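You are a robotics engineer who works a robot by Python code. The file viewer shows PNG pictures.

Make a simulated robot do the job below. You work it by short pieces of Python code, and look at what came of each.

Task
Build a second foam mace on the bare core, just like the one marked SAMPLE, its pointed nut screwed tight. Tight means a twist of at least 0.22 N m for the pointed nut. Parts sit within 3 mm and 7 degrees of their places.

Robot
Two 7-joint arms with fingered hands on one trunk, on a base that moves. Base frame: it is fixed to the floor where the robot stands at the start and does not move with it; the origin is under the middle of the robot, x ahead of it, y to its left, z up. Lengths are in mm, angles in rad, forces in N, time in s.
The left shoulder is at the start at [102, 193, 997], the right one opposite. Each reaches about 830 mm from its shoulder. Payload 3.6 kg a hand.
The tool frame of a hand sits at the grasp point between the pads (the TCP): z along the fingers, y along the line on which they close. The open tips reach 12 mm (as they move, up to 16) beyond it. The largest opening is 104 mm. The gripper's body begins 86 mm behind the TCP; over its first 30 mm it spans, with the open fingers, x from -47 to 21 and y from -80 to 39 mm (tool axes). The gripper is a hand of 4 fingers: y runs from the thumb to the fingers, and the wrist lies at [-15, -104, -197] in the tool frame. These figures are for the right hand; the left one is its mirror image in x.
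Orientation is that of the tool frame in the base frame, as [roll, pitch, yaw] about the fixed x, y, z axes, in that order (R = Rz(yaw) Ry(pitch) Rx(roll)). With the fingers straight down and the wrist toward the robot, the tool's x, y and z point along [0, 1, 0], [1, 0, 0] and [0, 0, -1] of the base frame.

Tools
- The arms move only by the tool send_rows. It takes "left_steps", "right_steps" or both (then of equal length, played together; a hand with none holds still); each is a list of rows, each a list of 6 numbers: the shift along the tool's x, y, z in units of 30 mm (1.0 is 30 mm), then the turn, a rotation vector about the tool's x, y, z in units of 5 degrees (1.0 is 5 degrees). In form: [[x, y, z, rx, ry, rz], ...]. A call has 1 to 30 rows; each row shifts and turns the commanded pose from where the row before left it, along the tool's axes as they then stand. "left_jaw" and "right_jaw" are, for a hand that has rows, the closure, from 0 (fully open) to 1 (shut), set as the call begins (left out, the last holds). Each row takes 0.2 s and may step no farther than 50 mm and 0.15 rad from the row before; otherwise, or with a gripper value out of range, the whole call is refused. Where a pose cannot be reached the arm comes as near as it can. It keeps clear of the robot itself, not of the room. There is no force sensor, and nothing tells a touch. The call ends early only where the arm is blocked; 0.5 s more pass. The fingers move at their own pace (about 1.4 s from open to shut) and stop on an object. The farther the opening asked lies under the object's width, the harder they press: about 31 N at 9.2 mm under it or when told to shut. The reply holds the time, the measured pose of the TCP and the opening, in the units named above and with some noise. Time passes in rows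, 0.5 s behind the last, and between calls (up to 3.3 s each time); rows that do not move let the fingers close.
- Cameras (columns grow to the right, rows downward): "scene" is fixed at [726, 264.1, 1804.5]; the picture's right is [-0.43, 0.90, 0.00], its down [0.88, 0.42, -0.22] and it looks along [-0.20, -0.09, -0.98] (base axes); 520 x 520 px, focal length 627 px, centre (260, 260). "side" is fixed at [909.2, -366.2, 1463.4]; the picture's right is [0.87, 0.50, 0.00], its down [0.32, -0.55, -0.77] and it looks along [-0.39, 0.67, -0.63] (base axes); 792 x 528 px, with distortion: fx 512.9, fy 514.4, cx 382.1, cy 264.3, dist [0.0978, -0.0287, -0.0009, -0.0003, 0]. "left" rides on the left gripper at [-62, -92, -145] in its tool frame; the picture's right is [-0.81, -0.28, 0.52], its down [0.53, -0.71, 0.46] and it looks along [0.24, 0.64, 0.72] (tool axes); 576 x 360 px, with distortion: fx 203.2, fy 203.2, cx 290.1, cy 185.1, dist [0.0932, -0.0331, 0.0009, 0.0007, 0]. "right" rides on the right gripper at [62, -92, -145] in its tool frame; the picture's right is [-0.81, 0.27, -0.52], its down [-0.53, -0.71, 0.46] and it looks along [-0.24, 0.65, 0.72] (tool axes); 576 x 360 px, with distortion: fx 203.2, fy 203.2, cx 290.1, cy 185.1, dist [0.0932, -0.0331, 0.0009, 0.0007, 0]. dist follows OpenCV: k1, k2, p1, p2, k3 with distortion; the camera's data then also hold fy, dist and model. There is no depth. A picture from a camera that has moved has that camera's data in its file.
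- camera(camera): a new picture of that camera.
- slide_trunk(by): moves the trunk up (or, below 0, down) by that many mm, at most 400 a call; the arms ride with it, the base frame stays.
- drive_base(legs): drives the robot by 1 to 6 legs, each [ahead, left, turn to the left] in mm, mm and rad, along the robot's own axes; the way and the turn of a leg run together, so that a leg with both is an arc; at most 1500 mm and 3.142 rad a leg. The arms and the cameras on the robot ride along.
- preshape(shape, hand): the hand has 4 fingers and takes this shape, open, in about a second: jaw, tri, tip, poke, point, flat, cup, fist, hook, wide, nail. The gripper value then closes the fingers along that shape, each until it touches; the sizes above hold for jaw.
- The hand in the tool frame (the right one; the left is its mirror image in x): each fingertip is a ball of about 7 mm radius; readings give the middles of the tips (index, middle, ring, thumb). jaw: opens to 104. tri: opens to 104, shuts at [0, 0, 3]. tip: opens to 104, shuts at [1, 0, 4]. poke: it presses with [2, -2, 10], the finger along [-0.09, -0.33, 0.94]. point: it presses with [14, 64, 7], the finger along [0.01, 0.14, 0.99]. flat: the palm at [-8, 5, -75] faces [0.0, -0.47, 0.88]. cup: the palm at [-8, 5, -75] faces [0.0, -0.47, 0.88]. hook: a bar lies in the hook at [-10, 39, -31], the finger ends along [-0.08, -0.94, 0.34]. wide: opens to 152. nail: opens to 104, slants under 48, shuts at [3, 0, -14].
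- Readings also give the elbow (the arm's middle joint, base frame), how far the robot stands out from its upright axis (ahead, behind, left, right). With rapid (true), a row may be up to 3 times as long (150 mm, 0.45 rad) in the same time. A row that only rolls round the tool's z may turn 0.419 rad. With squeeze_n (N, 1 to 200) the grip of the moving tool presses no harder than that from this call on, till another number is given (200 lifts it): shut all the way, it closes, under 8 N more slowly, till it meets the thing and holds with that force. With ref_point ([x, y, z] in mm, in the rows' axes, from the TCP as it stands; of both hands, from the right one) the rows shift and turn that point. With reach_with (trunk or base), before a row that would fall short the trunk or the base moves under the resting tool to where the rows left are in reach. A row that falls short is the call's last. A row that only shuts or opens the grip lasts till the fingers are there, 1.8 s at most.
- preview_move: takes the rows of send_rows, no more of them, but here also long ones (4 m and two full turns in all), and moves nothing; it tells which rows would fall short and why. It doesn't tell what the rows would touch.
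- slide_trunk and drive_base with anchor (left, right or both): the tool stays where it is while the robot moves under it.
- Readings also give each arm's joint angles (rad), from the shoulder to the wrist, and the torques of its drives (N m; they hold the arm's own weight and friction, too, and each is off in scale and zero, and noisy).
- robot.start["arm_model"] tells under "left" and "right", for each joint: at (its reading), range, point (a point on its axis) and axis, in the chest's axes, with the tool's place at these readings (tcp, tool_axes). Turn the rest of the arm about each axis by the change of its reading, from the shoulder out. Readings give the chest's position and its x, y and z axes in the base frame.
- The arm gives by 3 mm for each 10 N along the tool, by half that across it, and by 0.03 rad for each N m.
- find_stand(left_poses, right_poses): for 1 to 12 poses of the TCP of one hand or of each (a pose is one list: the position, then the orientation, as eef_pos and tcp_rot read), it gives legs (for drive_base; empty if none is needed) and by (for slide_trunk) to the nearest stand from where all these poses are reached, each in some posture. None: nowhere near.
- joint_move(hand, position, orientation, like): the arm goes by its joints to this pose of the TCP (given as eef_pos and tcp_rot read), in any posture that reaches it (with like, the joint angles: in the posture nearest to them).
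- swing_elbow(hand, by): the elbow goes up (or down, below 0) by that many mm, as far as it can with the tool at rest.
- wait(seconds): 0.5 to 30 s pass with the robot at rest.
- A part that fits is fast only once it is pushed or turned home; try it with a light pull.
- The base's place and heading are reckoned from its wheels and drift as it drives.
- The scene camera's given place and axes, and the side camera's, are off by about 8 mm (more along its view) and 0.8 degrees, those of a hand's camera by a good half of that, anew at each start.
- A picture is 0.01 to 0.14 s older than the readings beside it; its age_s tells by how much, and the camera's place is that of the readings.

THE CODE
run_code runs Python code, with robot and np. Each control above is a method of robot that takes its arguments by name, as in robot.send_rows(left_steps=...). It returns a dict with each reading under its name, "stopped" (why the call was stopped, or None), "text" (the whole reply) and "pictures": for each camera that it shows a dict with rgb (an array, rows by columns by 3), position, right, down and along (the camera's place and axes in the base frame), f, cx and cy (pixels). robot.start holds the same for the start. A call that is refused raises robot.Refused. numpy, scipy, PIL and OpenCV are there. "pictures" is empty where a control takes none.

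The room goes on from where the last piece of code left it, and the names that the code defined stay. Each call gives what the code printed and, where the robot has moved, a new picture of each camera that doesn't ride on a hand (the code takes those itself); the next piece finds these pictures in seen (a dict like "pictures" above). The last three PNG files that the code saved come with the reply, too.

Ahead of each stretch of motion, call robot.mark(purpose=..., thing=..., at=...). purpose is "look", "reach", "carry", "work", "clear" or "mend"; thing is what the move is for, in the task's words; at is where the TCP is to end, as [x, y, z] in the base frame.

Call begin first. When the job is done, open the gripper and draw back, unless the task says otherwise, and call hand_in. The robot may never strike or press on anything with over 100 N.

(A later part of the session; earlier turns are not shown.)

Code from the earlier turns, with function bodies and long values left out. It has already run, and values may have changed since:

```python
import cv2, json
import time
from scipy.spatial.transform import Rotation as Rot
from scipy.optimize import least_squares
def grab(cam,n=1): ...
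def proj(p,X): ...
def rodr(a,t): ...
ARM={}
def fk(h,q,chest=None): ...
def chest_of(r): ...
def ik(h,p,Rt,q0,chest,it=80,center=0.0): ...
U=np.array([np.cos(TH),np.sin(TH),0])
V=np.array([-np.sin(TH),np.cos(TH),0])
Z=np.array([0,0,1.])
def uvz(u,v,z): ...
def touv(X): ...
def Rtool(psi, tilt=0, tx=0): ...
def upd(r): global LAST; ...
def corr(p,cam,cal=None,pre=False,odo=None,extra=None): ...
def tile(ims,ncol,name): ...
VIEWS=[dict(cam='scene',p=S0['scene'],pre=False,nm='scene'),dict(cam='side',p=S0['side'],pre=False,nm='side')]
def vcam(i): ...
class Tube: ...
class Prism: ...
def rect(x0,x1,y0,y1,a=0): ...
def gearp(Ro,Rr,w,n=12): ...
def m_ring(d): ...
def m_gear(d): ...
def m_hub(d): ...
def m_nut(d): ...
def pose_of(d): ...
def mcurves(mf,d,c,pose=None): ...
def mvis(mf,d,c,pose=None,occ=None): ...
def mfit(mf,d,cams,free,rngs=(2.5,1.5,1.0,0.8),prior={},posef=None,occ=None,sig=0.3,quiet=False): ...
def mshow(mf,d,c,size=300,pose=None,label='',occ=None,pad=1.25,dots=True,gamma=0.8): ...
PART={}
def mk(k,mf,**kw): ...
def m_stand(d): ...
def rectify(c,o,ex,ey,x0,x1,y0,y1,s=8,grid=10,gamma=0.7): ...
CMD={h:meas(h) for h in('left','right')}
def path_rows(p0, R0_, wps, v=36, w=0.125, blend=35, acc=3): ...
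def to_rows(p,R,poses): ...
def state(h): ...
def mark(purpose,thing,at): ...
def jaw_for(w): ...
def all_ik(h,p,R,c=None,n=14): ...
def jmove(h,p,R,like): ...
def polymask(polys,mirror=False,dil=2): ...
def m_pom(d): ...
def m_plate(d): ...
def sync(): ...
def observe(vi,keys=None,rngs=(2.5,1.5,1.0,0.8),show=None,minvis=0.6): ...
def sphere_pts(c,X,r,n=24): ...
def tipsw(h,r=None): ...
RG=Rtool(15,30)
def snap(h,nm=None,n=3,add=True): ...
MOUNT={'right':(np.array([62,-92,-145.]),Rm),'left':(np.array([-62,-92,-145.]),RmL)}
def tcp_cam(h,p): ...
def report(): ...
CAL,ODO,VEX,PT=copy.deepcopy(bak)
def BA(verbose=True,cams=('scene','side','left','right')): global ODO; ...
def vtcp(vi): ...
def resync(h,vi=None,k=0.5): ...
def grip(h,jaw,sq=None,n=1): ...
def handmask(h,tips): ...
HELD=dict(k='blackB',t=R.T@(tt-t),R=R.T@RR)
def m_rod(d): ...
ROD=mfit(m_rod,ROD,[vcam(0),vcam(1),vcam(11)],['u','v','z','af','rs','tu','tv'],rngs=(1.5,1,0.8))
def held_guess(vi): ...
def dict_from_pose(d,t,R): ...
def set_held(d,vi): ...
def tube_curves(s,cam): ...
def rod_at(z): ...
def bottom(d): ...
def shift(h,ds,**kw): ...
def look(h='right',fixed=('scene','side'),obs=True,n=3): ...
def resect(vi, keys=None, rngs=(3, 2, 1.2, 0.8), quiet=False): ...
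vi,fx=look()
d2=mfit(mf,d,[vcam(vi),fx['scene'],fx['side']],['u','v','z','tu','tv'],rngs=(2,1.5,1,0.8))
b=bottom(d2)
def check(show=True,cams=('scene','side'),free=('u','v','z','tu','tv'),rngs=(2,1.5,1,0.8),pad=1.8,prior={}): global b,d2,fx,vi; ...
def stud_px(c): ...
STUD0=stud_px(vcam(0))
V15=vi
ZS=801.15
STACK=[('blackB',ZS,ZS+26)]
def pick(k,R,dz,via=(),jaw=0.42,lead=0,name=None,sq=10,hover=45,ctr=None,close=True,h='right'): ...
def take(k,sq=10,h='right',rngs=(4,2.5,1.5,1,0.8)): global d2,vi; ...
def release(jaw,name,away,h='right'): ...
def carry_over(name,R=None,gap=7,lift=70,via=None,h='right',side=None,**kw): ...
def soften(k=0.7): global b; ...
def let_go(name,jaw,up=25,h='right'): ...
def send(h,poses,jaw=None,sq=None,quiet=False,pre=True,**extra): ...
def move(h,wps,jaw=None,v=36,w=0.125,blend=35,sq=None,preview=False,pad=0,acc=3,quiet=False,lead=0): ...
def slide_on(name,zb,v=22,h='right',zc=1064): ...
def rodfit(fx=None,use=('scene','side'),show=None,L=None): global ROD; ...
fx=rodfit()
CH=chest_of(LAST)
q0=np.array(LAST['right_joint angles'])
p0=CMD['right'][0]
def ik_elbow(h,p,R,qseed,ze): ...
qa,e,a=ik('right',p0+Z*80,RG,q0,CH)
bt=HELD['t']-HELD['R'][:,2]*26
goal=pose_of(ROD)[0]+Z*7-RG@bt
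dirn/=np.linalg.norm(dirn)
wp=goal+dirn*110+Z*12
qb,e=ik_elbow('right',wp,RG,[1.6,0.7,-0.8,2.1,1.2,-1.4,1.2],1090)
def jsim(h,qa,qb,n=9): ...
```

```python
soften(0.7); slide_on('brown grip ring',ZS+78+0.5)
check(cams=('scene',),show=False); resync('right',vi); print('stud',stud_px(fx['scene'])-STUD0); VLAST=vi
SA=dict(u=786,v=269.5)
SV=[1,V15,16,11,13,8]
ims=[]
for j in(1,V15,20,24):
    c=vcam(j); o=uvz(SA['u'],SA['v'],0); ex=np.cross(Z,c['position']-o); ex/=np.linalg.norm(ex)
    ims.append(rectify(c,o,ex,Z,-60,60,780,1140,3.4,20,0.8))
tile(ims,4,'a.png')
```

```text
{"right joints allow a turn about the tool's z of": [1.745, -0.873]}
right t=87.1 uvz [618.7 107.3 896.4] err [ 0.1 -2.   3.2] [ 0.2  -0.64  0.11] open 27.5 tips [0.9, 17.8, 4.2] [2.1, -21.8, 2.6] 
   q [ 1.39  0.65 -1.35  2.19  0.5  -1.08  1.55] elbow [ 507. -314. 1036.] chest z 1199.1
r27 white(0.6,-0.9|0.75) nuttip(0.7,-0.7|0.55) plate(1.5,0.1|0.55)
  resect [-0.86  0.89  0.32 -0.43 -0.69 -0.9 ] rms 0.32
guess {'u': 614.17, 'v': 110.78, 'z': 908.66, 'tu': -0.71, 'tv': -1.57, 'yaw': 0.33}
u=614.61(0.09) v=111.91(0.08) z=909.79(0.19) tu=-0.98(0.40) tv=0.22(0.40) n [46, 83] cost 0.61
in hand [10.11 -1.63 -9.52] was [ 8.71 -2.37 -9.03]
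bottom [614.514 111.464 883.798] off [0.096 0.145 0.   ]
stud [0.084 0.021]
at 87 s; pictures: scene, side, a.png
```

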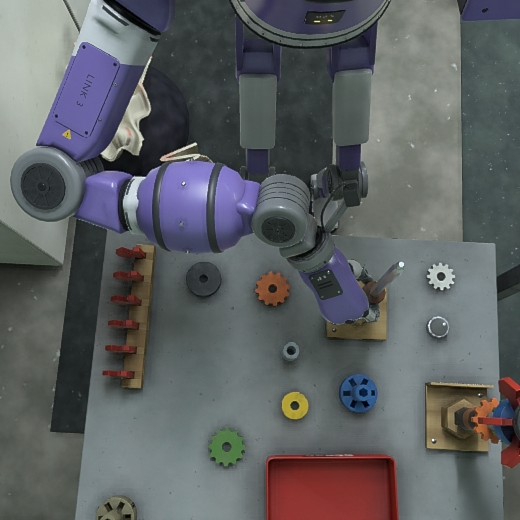

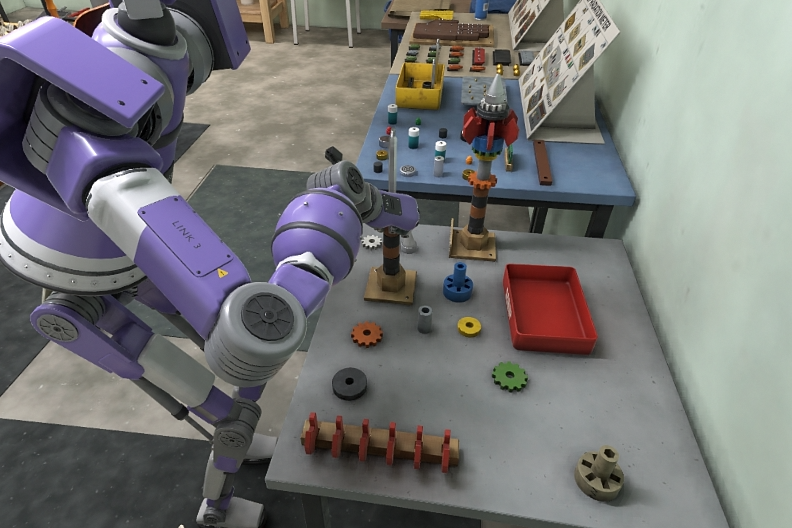

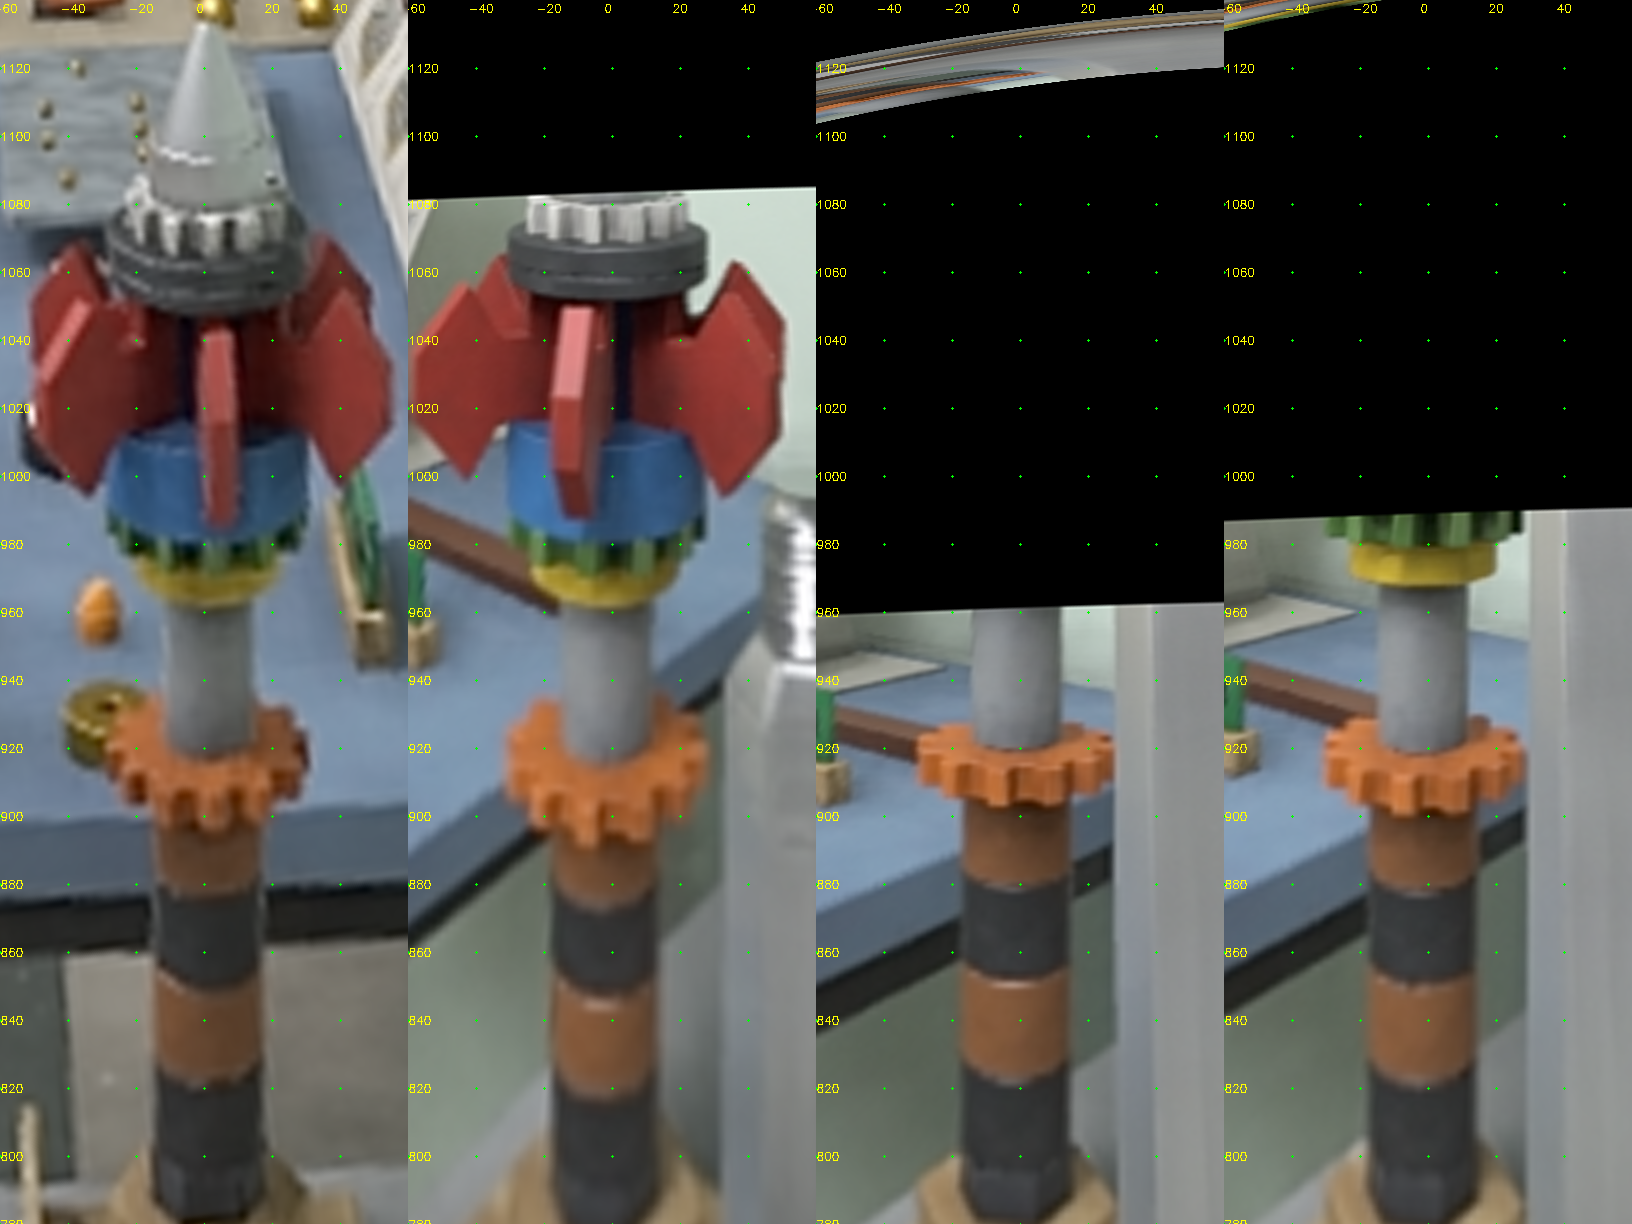

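```python
for k in('brownA','brownB','blackA','blackB'): PART[k][1]['h']=27
RFL=np.array([[1,0,0],[0,0,1],[0,-1,0.]]).T   # prism x=r, y=height, z=thickness
def flpoly(d):
    return [(d['r0'],-d['tab']),(d['r1'],-d['tab']),(d['r1'],d['zn0']),(d['rn'],d['zn0']),(d['rb'],d['zb0']),(d['ro'],d['zo0']),(d['ro'],d['zo1']),(d['rb'],d['zb1']),(d['rn'],d['zn1']),(d['r1'],d['zn1']),(d['r1'],d['zt']),(d['r0'],d['zt'])]
FNE=[2,3,1,4,6,3,6,4,1,3,2,10]
FL=dict(r0=14,r1=24.5,tab=18,zn0=1,rn=30,rb=43,zb0=-14,ro=58,zo0=7,zo1=23,zb1=43,zn1=27,zt=45,th=7)
class Off:
    def __init__(s,pr,t,R=np.eye(3)): s.pr,s.t,s.R=pr,np.asarray(t,float),R
    def curves(s,cam): return [(x@s.R.T+s.t,t@s.R.T) for x,t in s.pr.curves((cam-s.t)@s.R)]
    def inside(s,X): return s.pr.inside((X-s.t)@s.R)
def rz(a): return rodr(Z,np.radians(a))
def flprism(d): return Prism(flpoly(d),-d['th']/2,d['th']/2,ne=FNE,nv=1,R=RFL)
def m_sample(d):
    o=[Tube(d['z0']+d['pr']*i,d['z0']+d['pr']*(i+1),16.3,n=20,ns=3,ends=(1,0)) for i in range(4)]
    o+=[Off(Prism(gearp(29.3,24.7,6.5),d['z0']+4*d['pr'],d['zo'],ne=1,nv=1),[0,0,0],rz(d['yo'])),Tube(d['zo'],d['zg'],13,n=16,ends=(1,0)),Tube(d['zg'],d['zy'],21.6,n=24,ns=1,ends=(1,0))]
    o+=[Off(Prism(gearp(29.3,24.7,6.5),d['zy'],d['zgr'],ne=1,nv=1),[0,0,0],rz(d['yg'])),Tube(d['zgr'],d['zh'],29.4,ns=3),Tube(d['zh'],d['zc0'],12.1,ends=(0,0),ns=1)]
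    o+=[Off(flprism(d),[0,0,d['zh']],rz(d['yf']+60*i)) for i in range(6)]
    o+=[Tube(d['zc0'],d['zc1'],29.5,ns=2),Off(Prism(gearp(23.6,19.1,5.4),d['zc1'],d['zw'],ne=1,nv=1),[0,0,0],rz(d['yw'])),Tube(d['zw'],d['zn'],17.2,ns=2,n=24),Tube(d['zn'],d['ztip'],16.5,Rtop=2,ends=(0,0))]
    return o
SA=dict(u=786.8,v=268.2,z=0,yaw=0,z0=801.3,pr=27,zo=919.7,zg=968.7,zy=981,zgr=991,zh=1016,zc0=1058,zc1=1072,zw=1082,zn=1096,ztip=1133,yo=0,yg=0,yw=0,yf=29.4,**FL)
def sub(vi,box=None):
    return vcam(vi)
cs=[vcam(j) for j in(1,V15,11,19,27)]
t=time.time()
SA=mfit(m_sample,SA,cs,['u','v','z0','zo','zg','zy','zgr','zh','zc0','zc1','zw','zn','yo','yg','yw','yf','rn','rb','zb0','ro','zo0','zo1','zb1','zn1','zn0','th','r1'],rngs=(2,1.2,0.8))
print(time.time()-t)
tile([mshow(m_sample,SA,c,900,pad=1.02) [:,250:650] for c in cs[:4]],4,'a.png')
```

```text
u=787.03(0.05) v=271.66(0.06) z0=804.34(0.12) zo=919.44(0.12) zg=968.68(0.18) zy=980.12(0.15) zgr=988.65(0.13) zh=1019.07(0.17) zc0=1059.24(0.10) zc1=1071.42(0.06) zw=1082.30(0.06) zn=1097.70(0.12) yo=7.17(0.25) yg=8.55(0.27) yw=9.81(0.26) yf=29.51(0.08) rn=31.32(0.22) rb=42.74(0.12) zb0=-17.70(0.32) ro=58.04(0.11) zo0=5.34(0.31) zo1=21.22(0.29) zb1=41.46(0.22) zn1=24.60(0.23) zn0=-0.87(0.38) th=6.96(0.12) r1=24.85(0.15) n [521, 366, 448, 457, 163] cost 0.86
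96.93673086166382
at 87 s; pictures: a.png
```

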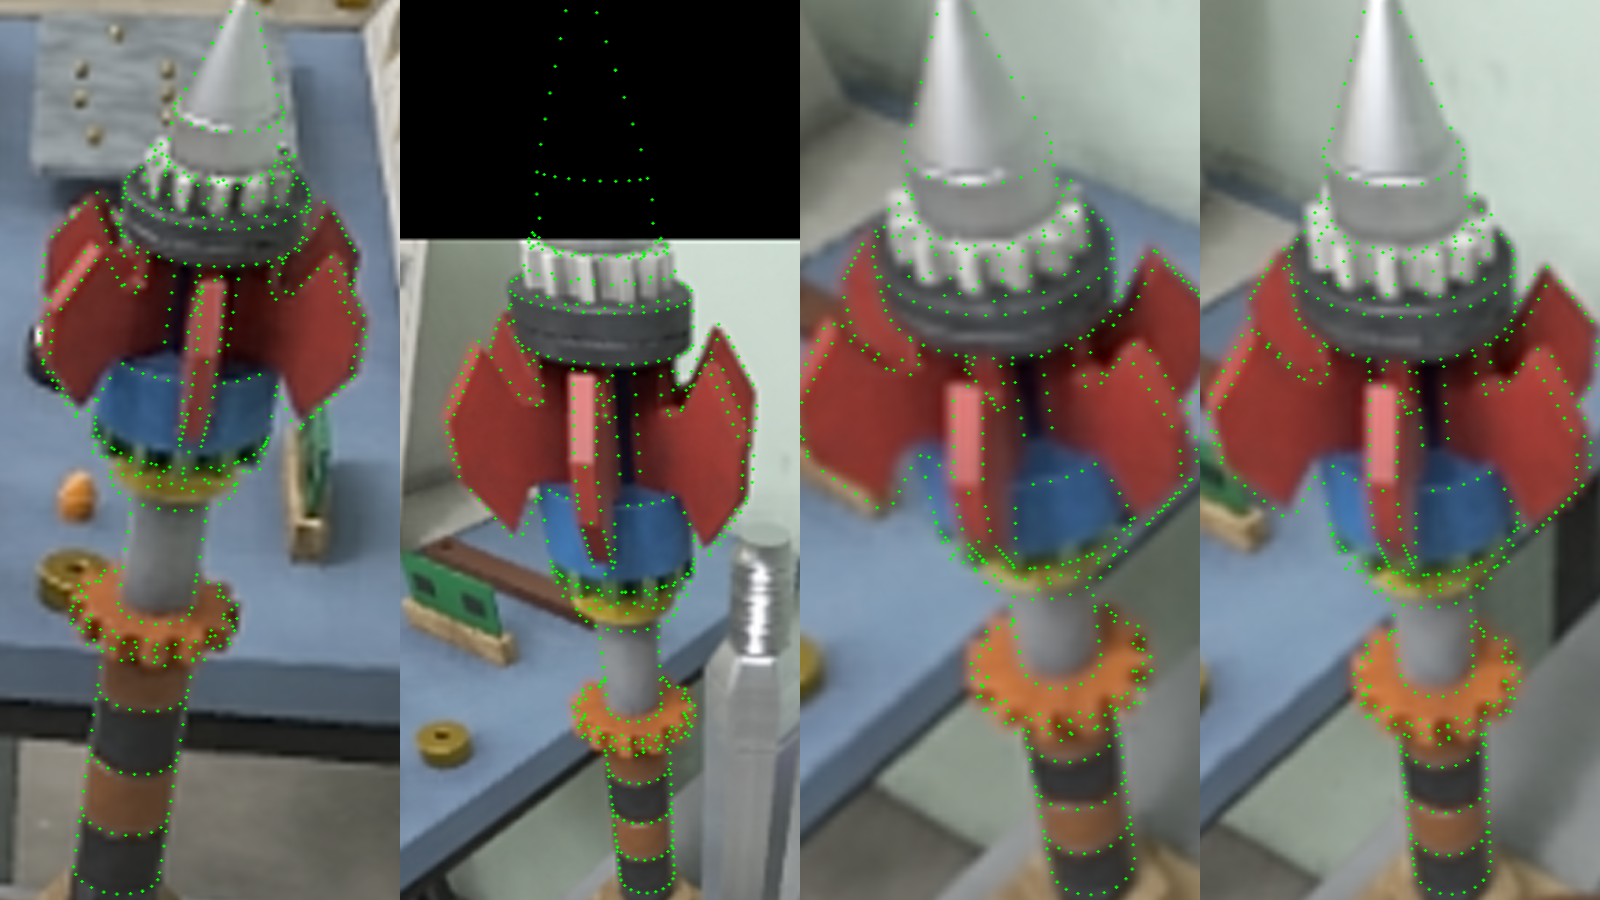

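```python
def top_rect(c,z,u=787,v=271.3,half=36,s=5):
    return rectify(c,uvz(u,v,z),V,-U,-half,half,-half,half,s,0,0.8)
ims=[]
for z,js in((919.5,(0,1,V15,8)),(1082,(7,6,1,11))):
    for j in js:
        im=top_rect(vcam(j),z).copy()
        for a in range(0,360,30):
            r=(31 if z<1000 else 25)*5; cv2.circle(im,(int(180+r*np.cos(np.radians(a))),int(180+r*np.sin(np.radians(a)))),2,(0,255,0),-1)
        ims.append(im)
for j in(1,V15,24,27):
    c=vcam(j); a=np.radians(np.arange(-90,90,0.5))+np.arctan2(*(touv(c['position']-uvz(787,271.3,0))[[1,0]])); zz=np.arange(1000,964,-0.1)
    X=np.array([uvz(787+28*np.cos(t),271.3+28*np.sin(t),0) for t in a])[None]+zz[:,None,None]*Z
    uv=proj(c,X.reshape(-1,3)).reshape(len(zz),len(a),2).astype(np.float32); im=np.clip(cv2.remap((np.clip(c['rgb'],0,255)/255)**0.7*255,uv[...,0],uv[...,1],cv2.INTER_CUBIC),0,255).astype(np.uint8)
    for i,t in enumerate(np.degrees(a)):
        if abs((t+15)%30-15)<0.26: cv2.line(im,(i,0),(i,40),(255,255,0),1)
    ims.append(im)
tile(ims,4,'a.png')
```

```text
at 87 s; pictures: a.png
```

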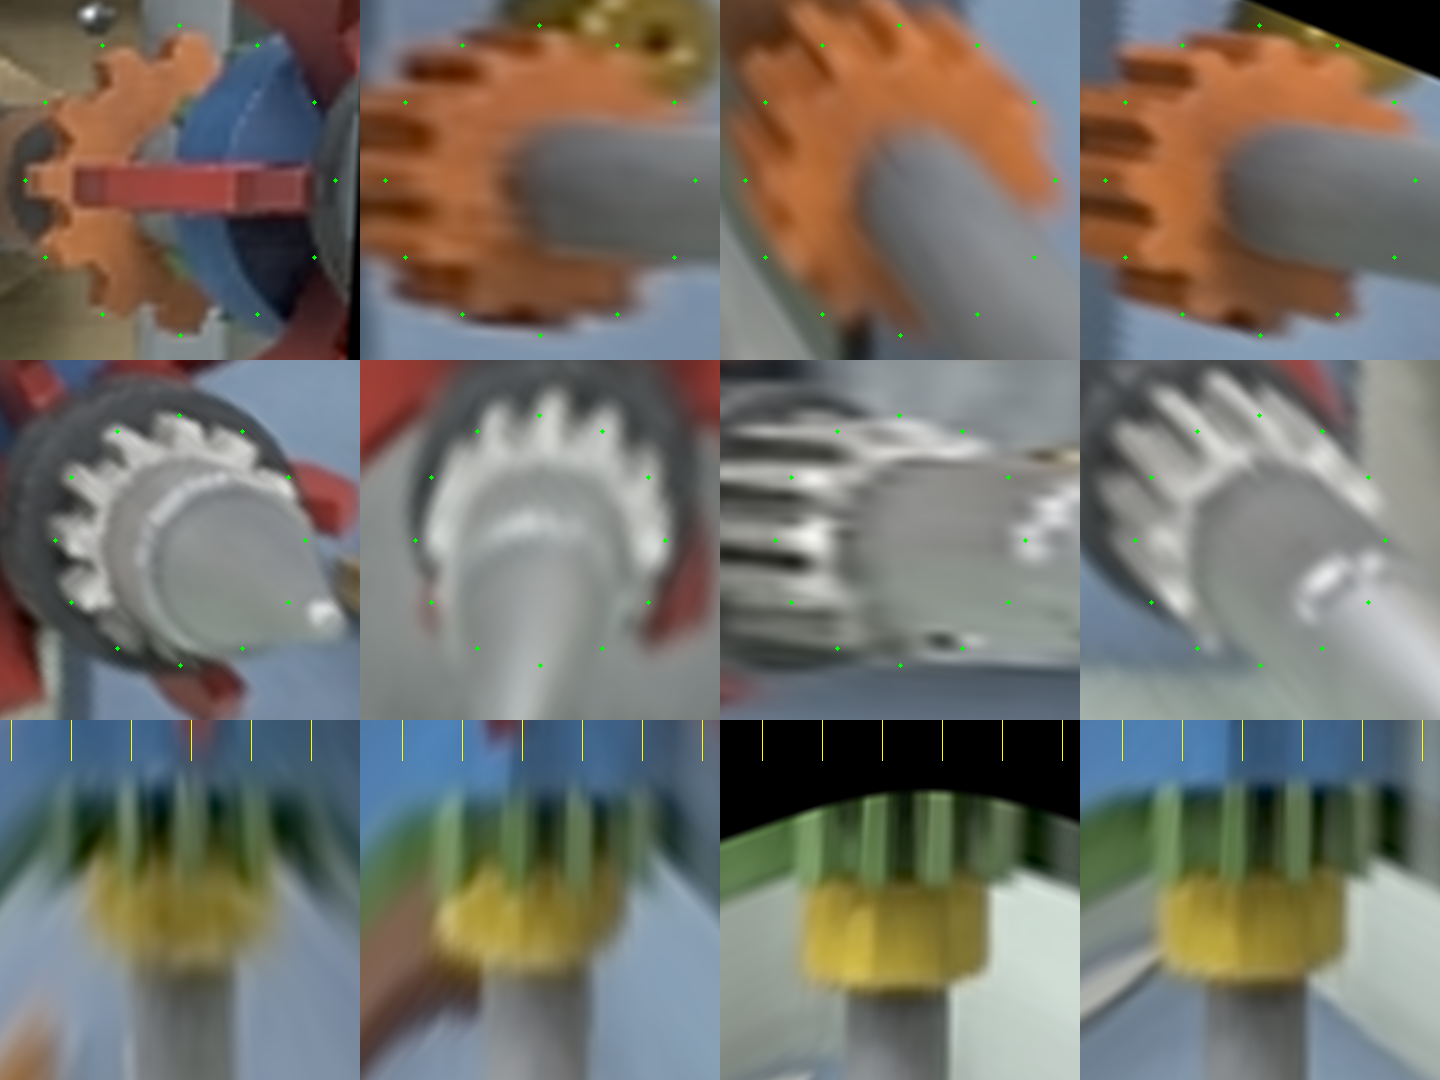

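```python
ZT=739.9
for k,hh in(('orange',10.2),('green',10.2),('white',10.2),('yellow',12.2),('grey',49),('cap',13.7),('hub',71.6)): PART[k][1]['h']=hh
PART['hub'][1]['hs']=44.9
STACK.append(('brownA',882.4,909.4))
print(PART['orange'][1]['yaw'],PART['green'][1]['yaw'],PART['white'][1]['yaw'])
do=mfit(m_gear,PART['orange'][1],[corr(grab('scene',4),'scene')],['u','v','yaw'],rngs=(1.5,1,0.8))
RO=Rtool(do['yaw']+15,30)
via=let_go('brown grip ring',0.27,up=5)
pick('orange',RO,-7,via=via,jaw=0.27,name='orange gear',hover=60,close=False)
def settle_look(k,h='right',show=True):
    global vi
    p=snap(h); vi=len(VIEWS)-1; resect(vi); resync(h,vi); t,R=vtcp(vi); T=p['tips']@R.T+t
    print('tips',touv(T[0]).round(1),touv(T[3]).round(1),'mid',touv((T[0]+T[3])/2).round(1),'part',touv(PT[k]).round(1))
    mf,d=PART[k]; dd=mfit(mf,d,[vcam(vi)],['u','v'],rngs=(2,1.2,0.8))
    if show: tile([mshow(mf,dd,vcam(vi),600,pad=2.0,gamma=0.7)],1,'b.png')
    return dd
dd=settle_look('orange')
```

```text
10.193905694297369 0.07912165547785849 2.1580876946999954
u=584.44(0.11) v=-32.40(0.10) yaw=9.93(0.26) n [91] cost 0.58
right t=88.7 uvz [617.9 108.  893.6] err [ 0.5 -0.6 -2.9] [-0.18  0.09 -0.15] open 77.4 tips [-0.2, 44.9, 4.4] [-0.3, -45.5, 2.7] 
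   q [ 1.38  0.65 -1.36  2.19  0.5  -1.08  1.55] elbow [ 508. -312. 1038.] chest z 1199.1
{"right joints allow a turn about the tool's z of": [2.443, -5.585]}
right t=90.9 uvz [587.2 -32.3 755.8] err [ 0.4  1.6 -4.3] [ 0.02  0.15 -0.25] open 76.9 tips [-0.2, 44.9, 4.4] [-0.3, -45.5, 2.7] 
   q [ 1.15  1.03 -1.48  1.99  0.57 -0.39  1.14] elbow [ 418. -405. 1046.] chest z 1198.8
r28 grey(0.4,-0.4|0.53) yellow(0.3,0.1|0.66) white(0.4,-0.1|0.74) orange(0.1,0.3|0.56) green(0.1,0.3|0.66) hub(0.1,0.3|0.60) nuttip(0.5,0.0|0.43) plate(2.1,-0.4|0.48)
  resect [-0.18  0.11 -0.14  0.72 -0.1  -1.23] rms 0.21
tips [625.7 -12.1 751.7] [544.  -50.7 753.3] mid [584.8 -31.4 752.5] part [584.5 -32.4 750.2]
u=584.18(0.08) v=-32.60(0.08) n [51] cost 0.62
at 91 s; pictures: scene, side, b.png
```

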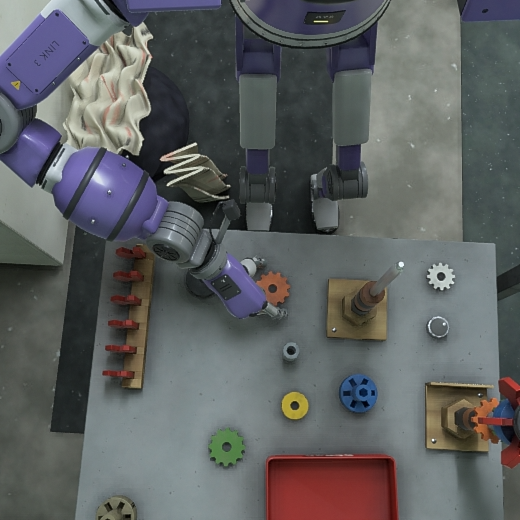

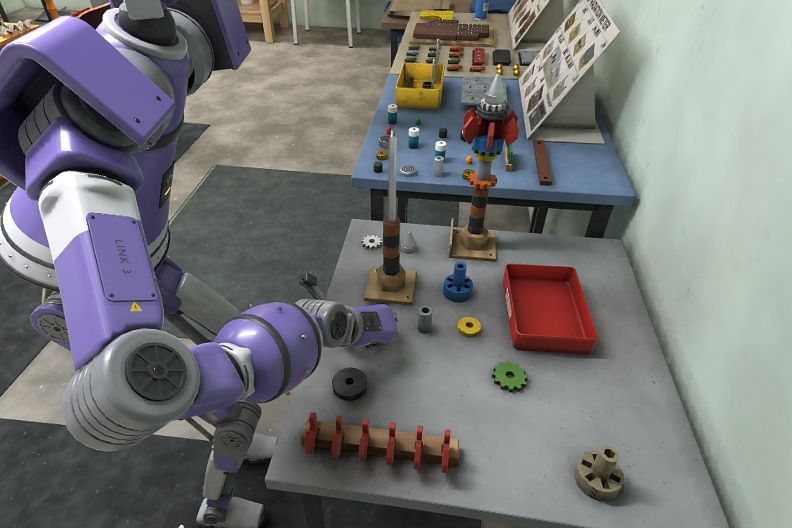

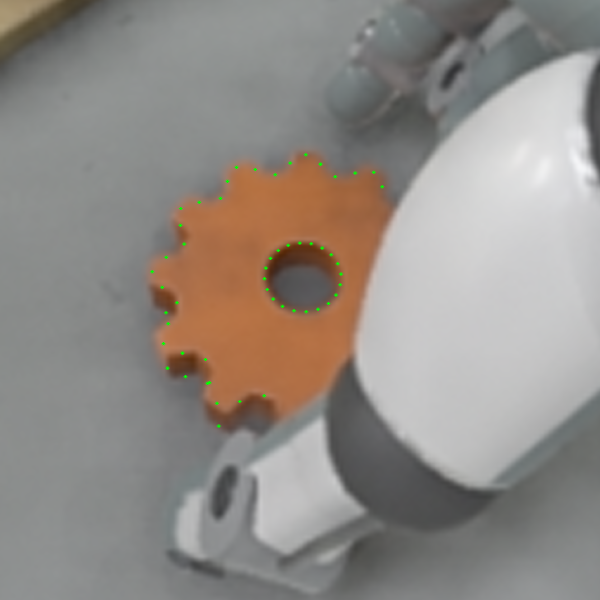

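```python
def final_down(k,zmid,name,h='right',ctr=None,yoff=0.5):
    t,R=vtcp(vi); tp=VIEWS[vi]['p']['tips']; mid=t+R@((tp[0]+tp[3])/2); c=(PT[k] if ctr is None else ctr).copy(); c[2]=zmid
    e=c+R[:,1]*yoff-mid; mark('reach',name,CMD[h][0]+e); shift(h,[e],v=5,acc=1)
final_down('orange',747.2,'orange gear',ctr=(PT['orange']+pose_of(dd)[0])/2)
take('orange')
```

```text
{"right joints allow a turn about the tool's z of": [2.443, -5.585]}
right t=91.8 uvz [587.2 -33.5 751.5] err [1.4 0.1 1.1] [-0.05  0.06 -0.02] open 76.9 tips [-0.2, 44.9, 4.4] [-0.3, -45.5, 2.7] 
   q [ 1.14  1.03 -1.48  1.98  0.56 -0.38  1.14] elbow [ 420. -406. 1046.] chest z 1198.8
right t=92.5 uvz [587.4 -33.2 751.9] err [1.7 0.4 1.5] [-0.05  0.06 -0.02] open 65.6 tips [0.2, 37.9, 3.5] [0.5, -41.2, 2.8] 
   q [ 1.14  1.03 -1.48  1.98  0.56 -0.38  1.14] elbow [ 420. -406. 1046.] chest z 1198.8
r29 grey(1.2,0.0|0.53) yellow(0.8,0.6|0.58) white(1.4,0.6|0.74) green(0.9,0.6|0.71) hub(0.7,0.9|0.60) nuttip(1.3,0.5|0.40) plate(2.9,0.0|0.47)
  resect [-0.98 -0.31 -0.25  1.04 -0.86 -0.63] rms 0.22
tips mid [584.  -31.9 749.4] part was [584.5 -32.4 750.2]
u=584.32(0.09) v=-32.43(0.08) yaw=9.80(0.23) n [52] cost 0.55
in hand [ 0.22 -1.58  2.23] was [0. 0. 0.]
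at 92 s; pictures: scene, side, b.png
```

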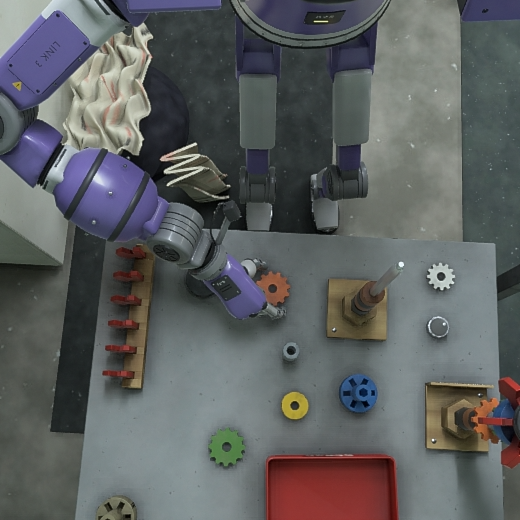

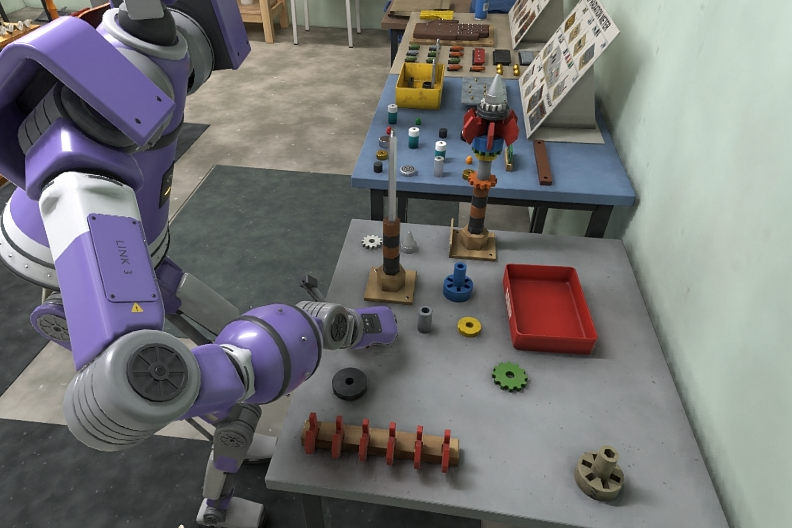

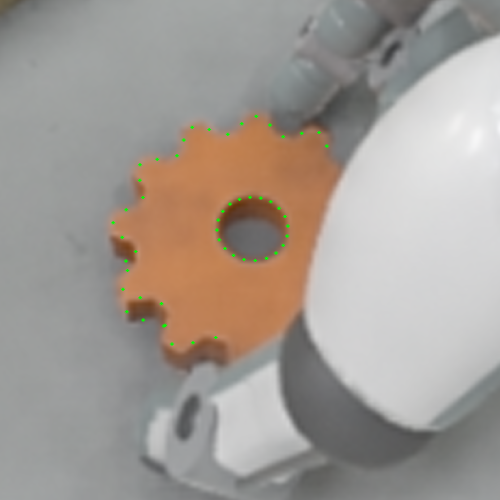

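```python
p0,R=CMD['right']
mark('reach','orange gear',p0+Z*1.5)
send('right',[(p0+Z*1.5,R)]*4,jaw=1.0,sq=10)
def remeasure(k,h='right',rngs=(3,2,1.2,0.8),free=None):
    global vi,d2
    p=snap(h); vi=len(VIEWS)-1; resect(vi); t,R=vtcp(vi); tp=p['tips']; T=tp@R.T+t
    print('tips',touv(T[0]).round(1),touv(T[3]).round(1))
    mf,d=PART[k]; d2=mfit(mf,d2,[vcam(vi)],free or ['u','v']+(['yaw'] if mf in(m_gear,m_hub) else []),rngs=rngs)
    set_held(d2,vi); resync(h,vi); tile([mshow(mf,d2,vcam(vi),600,pad=1.8,gamma=0.6)],1,'b.png')
remeasure('orange')
```

```text
{"right joints allow a turn about the tool's z of": [2.443, -5.585]}
right t=93.8 uvz [586.1 -33.9 752.6] err [-0.2 -0.9 -0.9] [-0.1   0.18 -0.12] open 51.2 tips [-0.3, 32.5, 4.3] [0.4, -36.3, 3.7] 
   q [ 1.14  1.03 -1.48  1.99  0.56 -0.38  1.14] elbow [ 414. -405. 1047.] chest z 1198.8
r30 grey(0.3,-0.8|0.57) yellow(0.0,0.1|0.62) white(0.1,-0.2|0.74) green(-0.1,0.2|0.67) hub(-0.0,0.3|0.61) nuttip(0.2,-0.0|0.41) plate(1.8,-0.6|0.47)
  resect [-0.12  0.32 -0.16  0.91  0.43 -0.84] rms 0.24
tips [614.1 -17.9 749.3] [551.5 -46.4 750.5]
u=583.43(0.09) v=-32.88(0.09) yaw=9.37(0.26) n [47] cost 0.68
in hand [-0.62 -1.64  3.32] was [ 0.22 -1.58  2.23]
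at 94 s; pictures: scene, side, b.png
```

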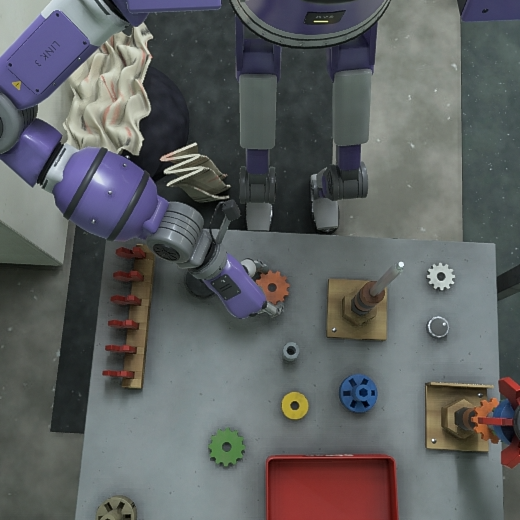

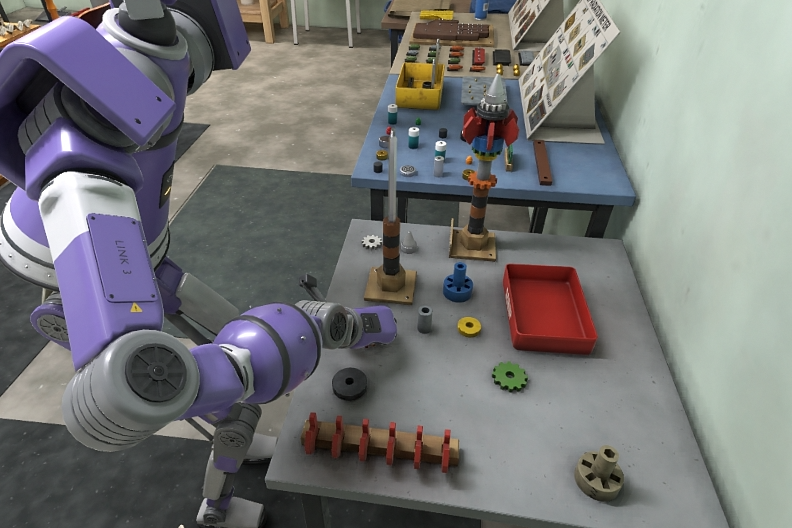

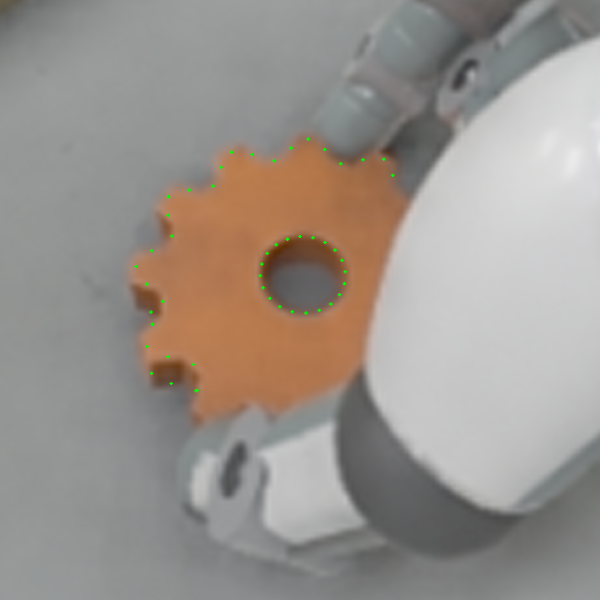

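```python
p0,R=CMD['right']; mark('carry','orange gear',pose_of(ROD)[0]+Z*20)
shift('right',[Z*22],v=8,acc=2)
check(cams=('scene',),free=('u','v','z','tu','tv','yaw'),rngs=(3,2,1.5,1,0.8))
```

```text
{"right joints allow a turn about the tool's z of": [2.443, -5.585]}
right t=95.0 uvz [587.  -33.7 775.5] err [ 1.6 -0.5  0.2] [ 0.    0.01 -0.07] open 51.2 tips [-0.3, 32.5, 4.3] [0.4, -36.3, 3.7] 
   q [ 1.18  1.06 -1.48  2.05  0.6  -0.42  1.13] elbow [ 416. -415. 1063.] chest z 1198.8
r31 white(-0.3,0.5|0.73) green(0.3,0.3|0.72) hub(-0.1,0.5|0.62) nuttip(0.1,0.5|0.47) plate(1.5,0.1|0.46)
  resect [-0.06 -0.26  0.18  1.16  0.04  0.24] rms 0.20
guess {'u': 583.8, 'v': -33.99, 'z': 771.92, 'tu': 0.07, 'tv': -0.13, 'yaw': 9.4}
u=583.32(0.08) v=-34.32(0.08) z=772.79(0.21) tu=0.21(0.62) tv=-1.76(0.61) yaw=9.43(0.22) n [48, 85] cost 0.51
in hand [-0.27 -2.22  2.52] was [-0.62 -1.64  3.32]
bottom [583.632 -34.28  762.595] off [ -30.717 -145.906    0.   ]
at 95 s; pictures: scene, side, a.png
```

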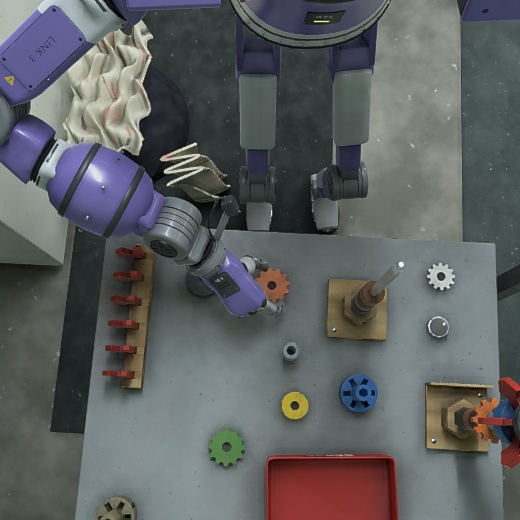

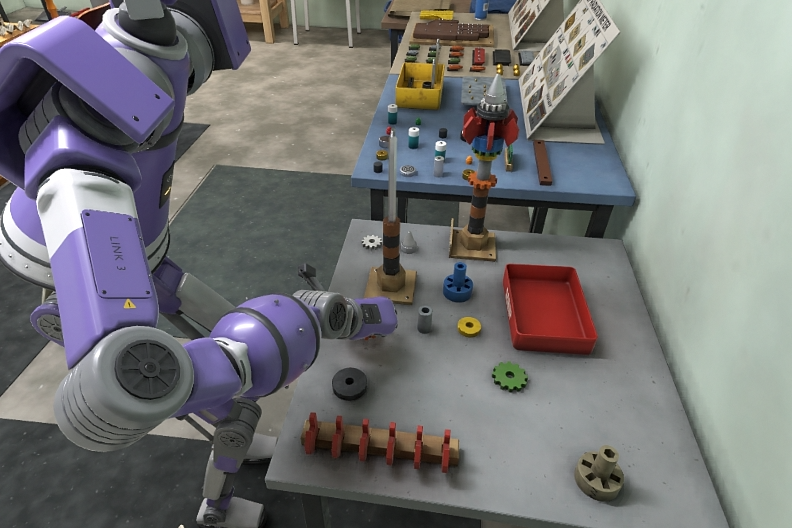

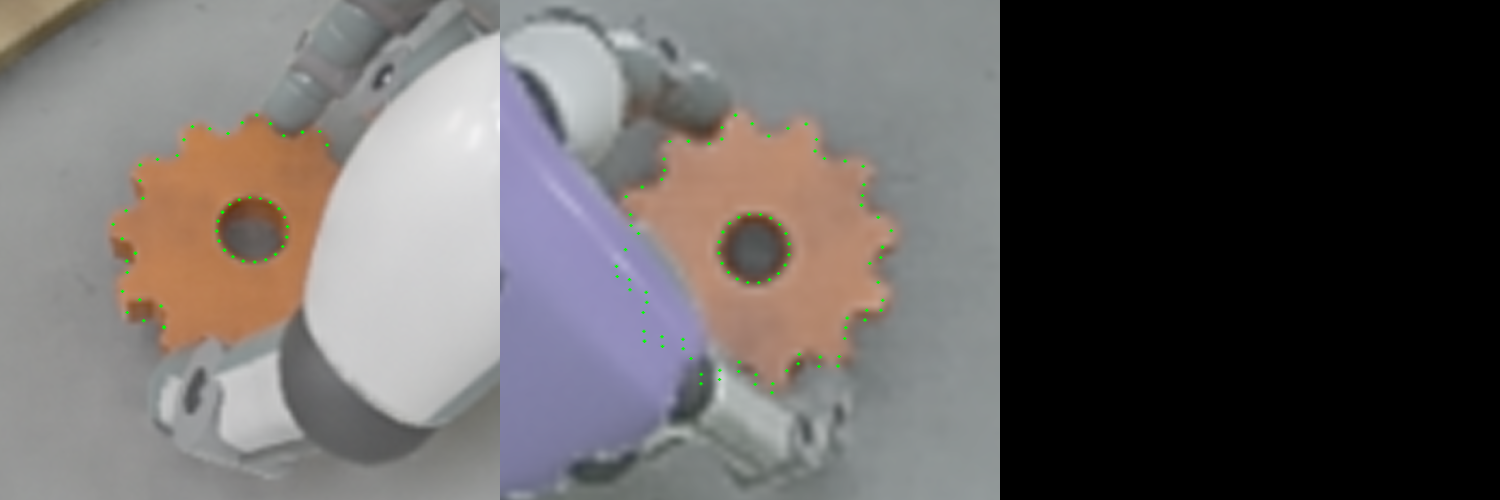

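```python
resync('right',vi)
def yaw_fix(R,yaw,per=30,goal=-0.6): dy=(goal-yaw+per/2)%per-per/2; return rodr(Z,np.radians(dy))@R
RP=yaw_fix(CMD['right'][1],d2['yaw'])
carry_over('orange gear',RP,lift=50,free=('u','v','z','tu','tv','yaw'),rngs=(3,2,1.5,1,0.8))
```

```text
{"right joints allow a turn about the tool's z of": [1.745, -4.014]}
right t=98.4 uvz [ 618.   113.2 1114.5] err [1.3 2.9 1.1] [-0.32  0.16  0.23] open 51.1 tips [-0.3, 32.5, 4.3] [0.4, -36.3, 3.7] 
   q [ 2.01  0.61 -1.23  2.23  1.16 -1.32  1.64] elbow [ 560. -298. 1194.] chest z 1199.6
r32 grey(0.6,0.3|0.46) yellow(0.3,0.1|0.64) white(0.3,0.2|0.67) nuttip(0.5,0.3|0.52) plate(0.7,0.8|0.49)
  resect [-0.76 -0.22  0.34  0.49 -0.47  0.38] rms 0.15
guess {'u': 615.03, 'v': 112.26, 'z': 1109.72, 'tu': -0.41, 'tv': -1.58, 'yaw': -0.24}
u=614.80(0.07) v=111.90(0.07) z=1110.86(0.09) tu=0.13(0.27) tv=-0.66(0.33) yaw=-0.30(0.17) n [48, 60, 73] cost 0.49
in hand [ 0.04 -2.55  1.39] was [-0.27 -2.22  2.52]
bottom [ 614.919  111.919 1100.656] off [0.376 1.15  0.   ]
at 98 s; pictures: scene, side, a.png
```

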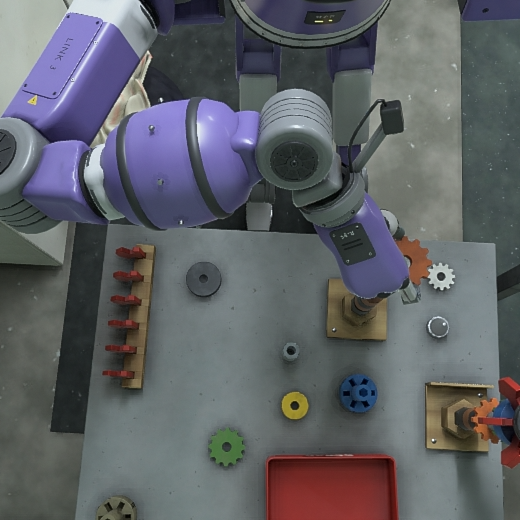

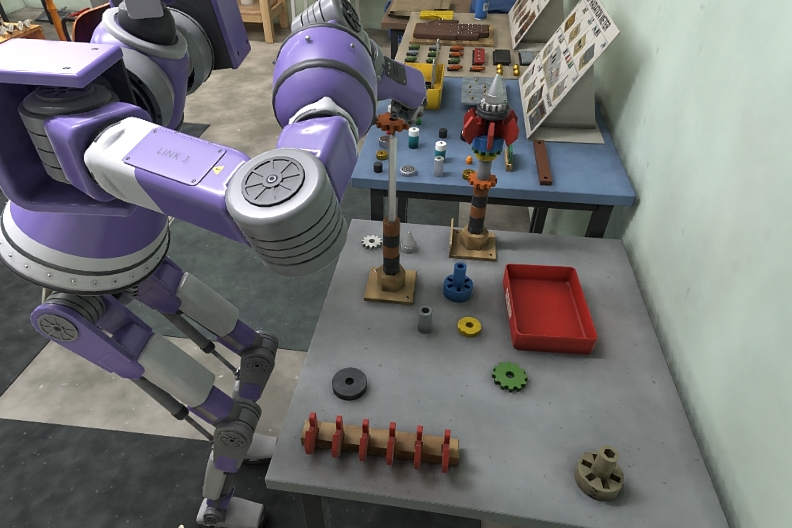

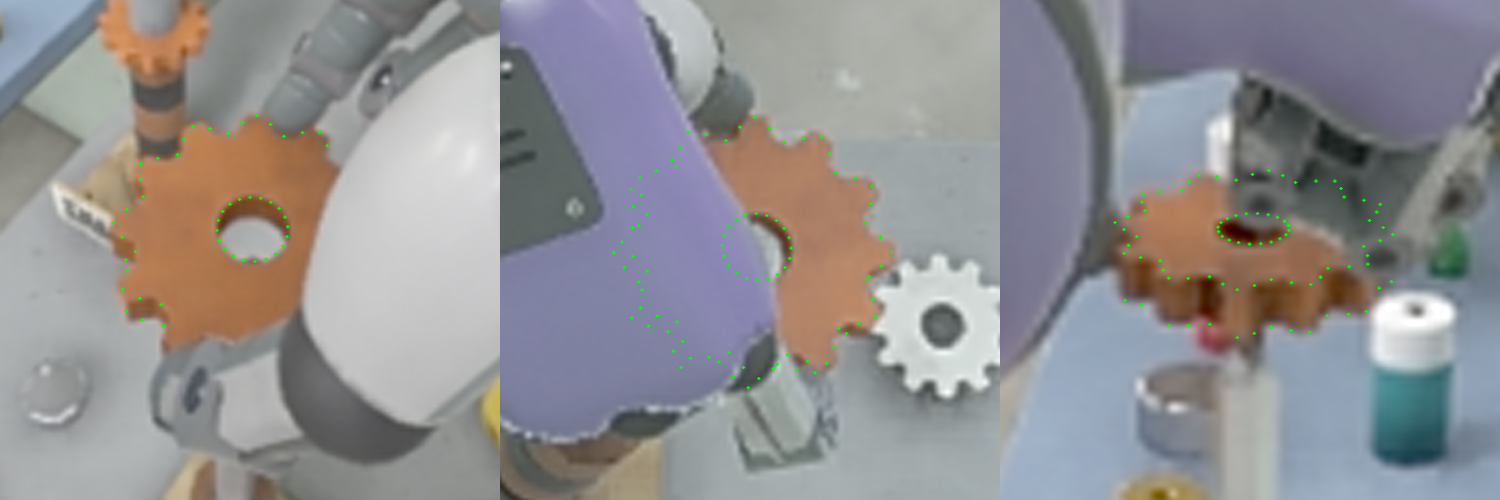

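```python
F6=('u','v','z','tu','tv','yaw')
slide_on('orange gear',1058); check(free=F6,show=False); s=stud_px(fx['scene']); print('stud',None if s is None else s-STUD0)
assert abs(d2['tu'])<8 and abs(d2['tv'])<8 and abs(b[2]-1058)<3
soften(0.8); slide_on('orange gear',909.4+1.0,v=18)
check(cams=('scene',),free=F6); print('stud',stud_px(fx['scene'])-STUD0)
```

```text
{"right joints allow a turn about the tool's z of": [2.443, -4.189]}
right t=99.7 uvz [ 617.4  109.8 1069.6] err [ 1.2  0.4 -1.1] [-0.3   0.06  0.4 ] open 51.1 tips [-0.3, 32.5, 4.3] [0.4, -36.3, 3.7] 
   q [ 1.93  0.64 -1.3   2.28  1.03 -1.26  1.66] elbow [ 558. -305. 1171.] chest z 1199.3
r33 grey(0.5,-0.2|0.44) yellow(0.1,-0.0|0.59) white(-0.0,-0.0|0.75) nuttip(-0.1,0.3|0.61) plate(0.3,0.8|0.50)
  resect [-0.34  0.38  0.74  0.11  0.35  1.05] rms 0.17
guess {'u': 613.68, 'v': 110.48, 'z': 1068.76, 'tu': 0.18, 'tv': -0.84, 'yaw': -0.43}
u=614.26(0.08) v=110.72(0.09) z=1069.43(0.12) tu=-1.93(0.33) tv=0.54(0.38) yaw=-0.22(0.21) n [39, 67, 74] cost 0.72
in hand [ 0.45 -1.93  0.85] was [ 0.04 -2.55  1.39]
bottom [ 614.163  110.378 1059.234] off [-0.356 -0.497  0.   ]
stud [-0.049  0.016]
{"right joints allow a turn about the tool's z of": [1.745, -5.236]}
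right t=102.1 uvz [617.4 108.5 921.3] err [ 1.  -1.5 -0.6] [-0.24  0.08  0.23] open 51.2 tips [-0.3, 32.5, 4.3] [0.4, -36.3, 3.7] 
   q [ 1.59  0.66 -1.49  2.22  0.58 -1.07  1.67] elbow [ 531. -312. 1082.] chest z 1199.2
r34 grey(-0.0,-0.5|0.37) white(-0.3,-0.3|0.71) nuttip(0.0,-0.1|0.52) plate(0.4,0.9|0.43)
  resect [-0.07  0.4   0.23  0.05  0.34 -0.08] rms 0.29
guess {'u': 613.78, 'v': 110.01, 'z': 921.73, 'tu': -1.86, 'tv': 0.56, 'yaw': -0.18}
u=613.55(0.10) v=110.38(0.11) z=919.40(0.28) tu=0.98(0.66) tv=-3.17(0.63) yaw=-0.41(0.26) n [43, 63] cost 0.67
in hand [-0.34 -2.05  3.08] was [ 0.45 -1.93  0.85]
bottom [614.111 110.556 909.219] off [-0.322 -0.699  0.   ]
stud [-0.296 -0.311]
at 102 s; pictures: scene, side, a.png
```

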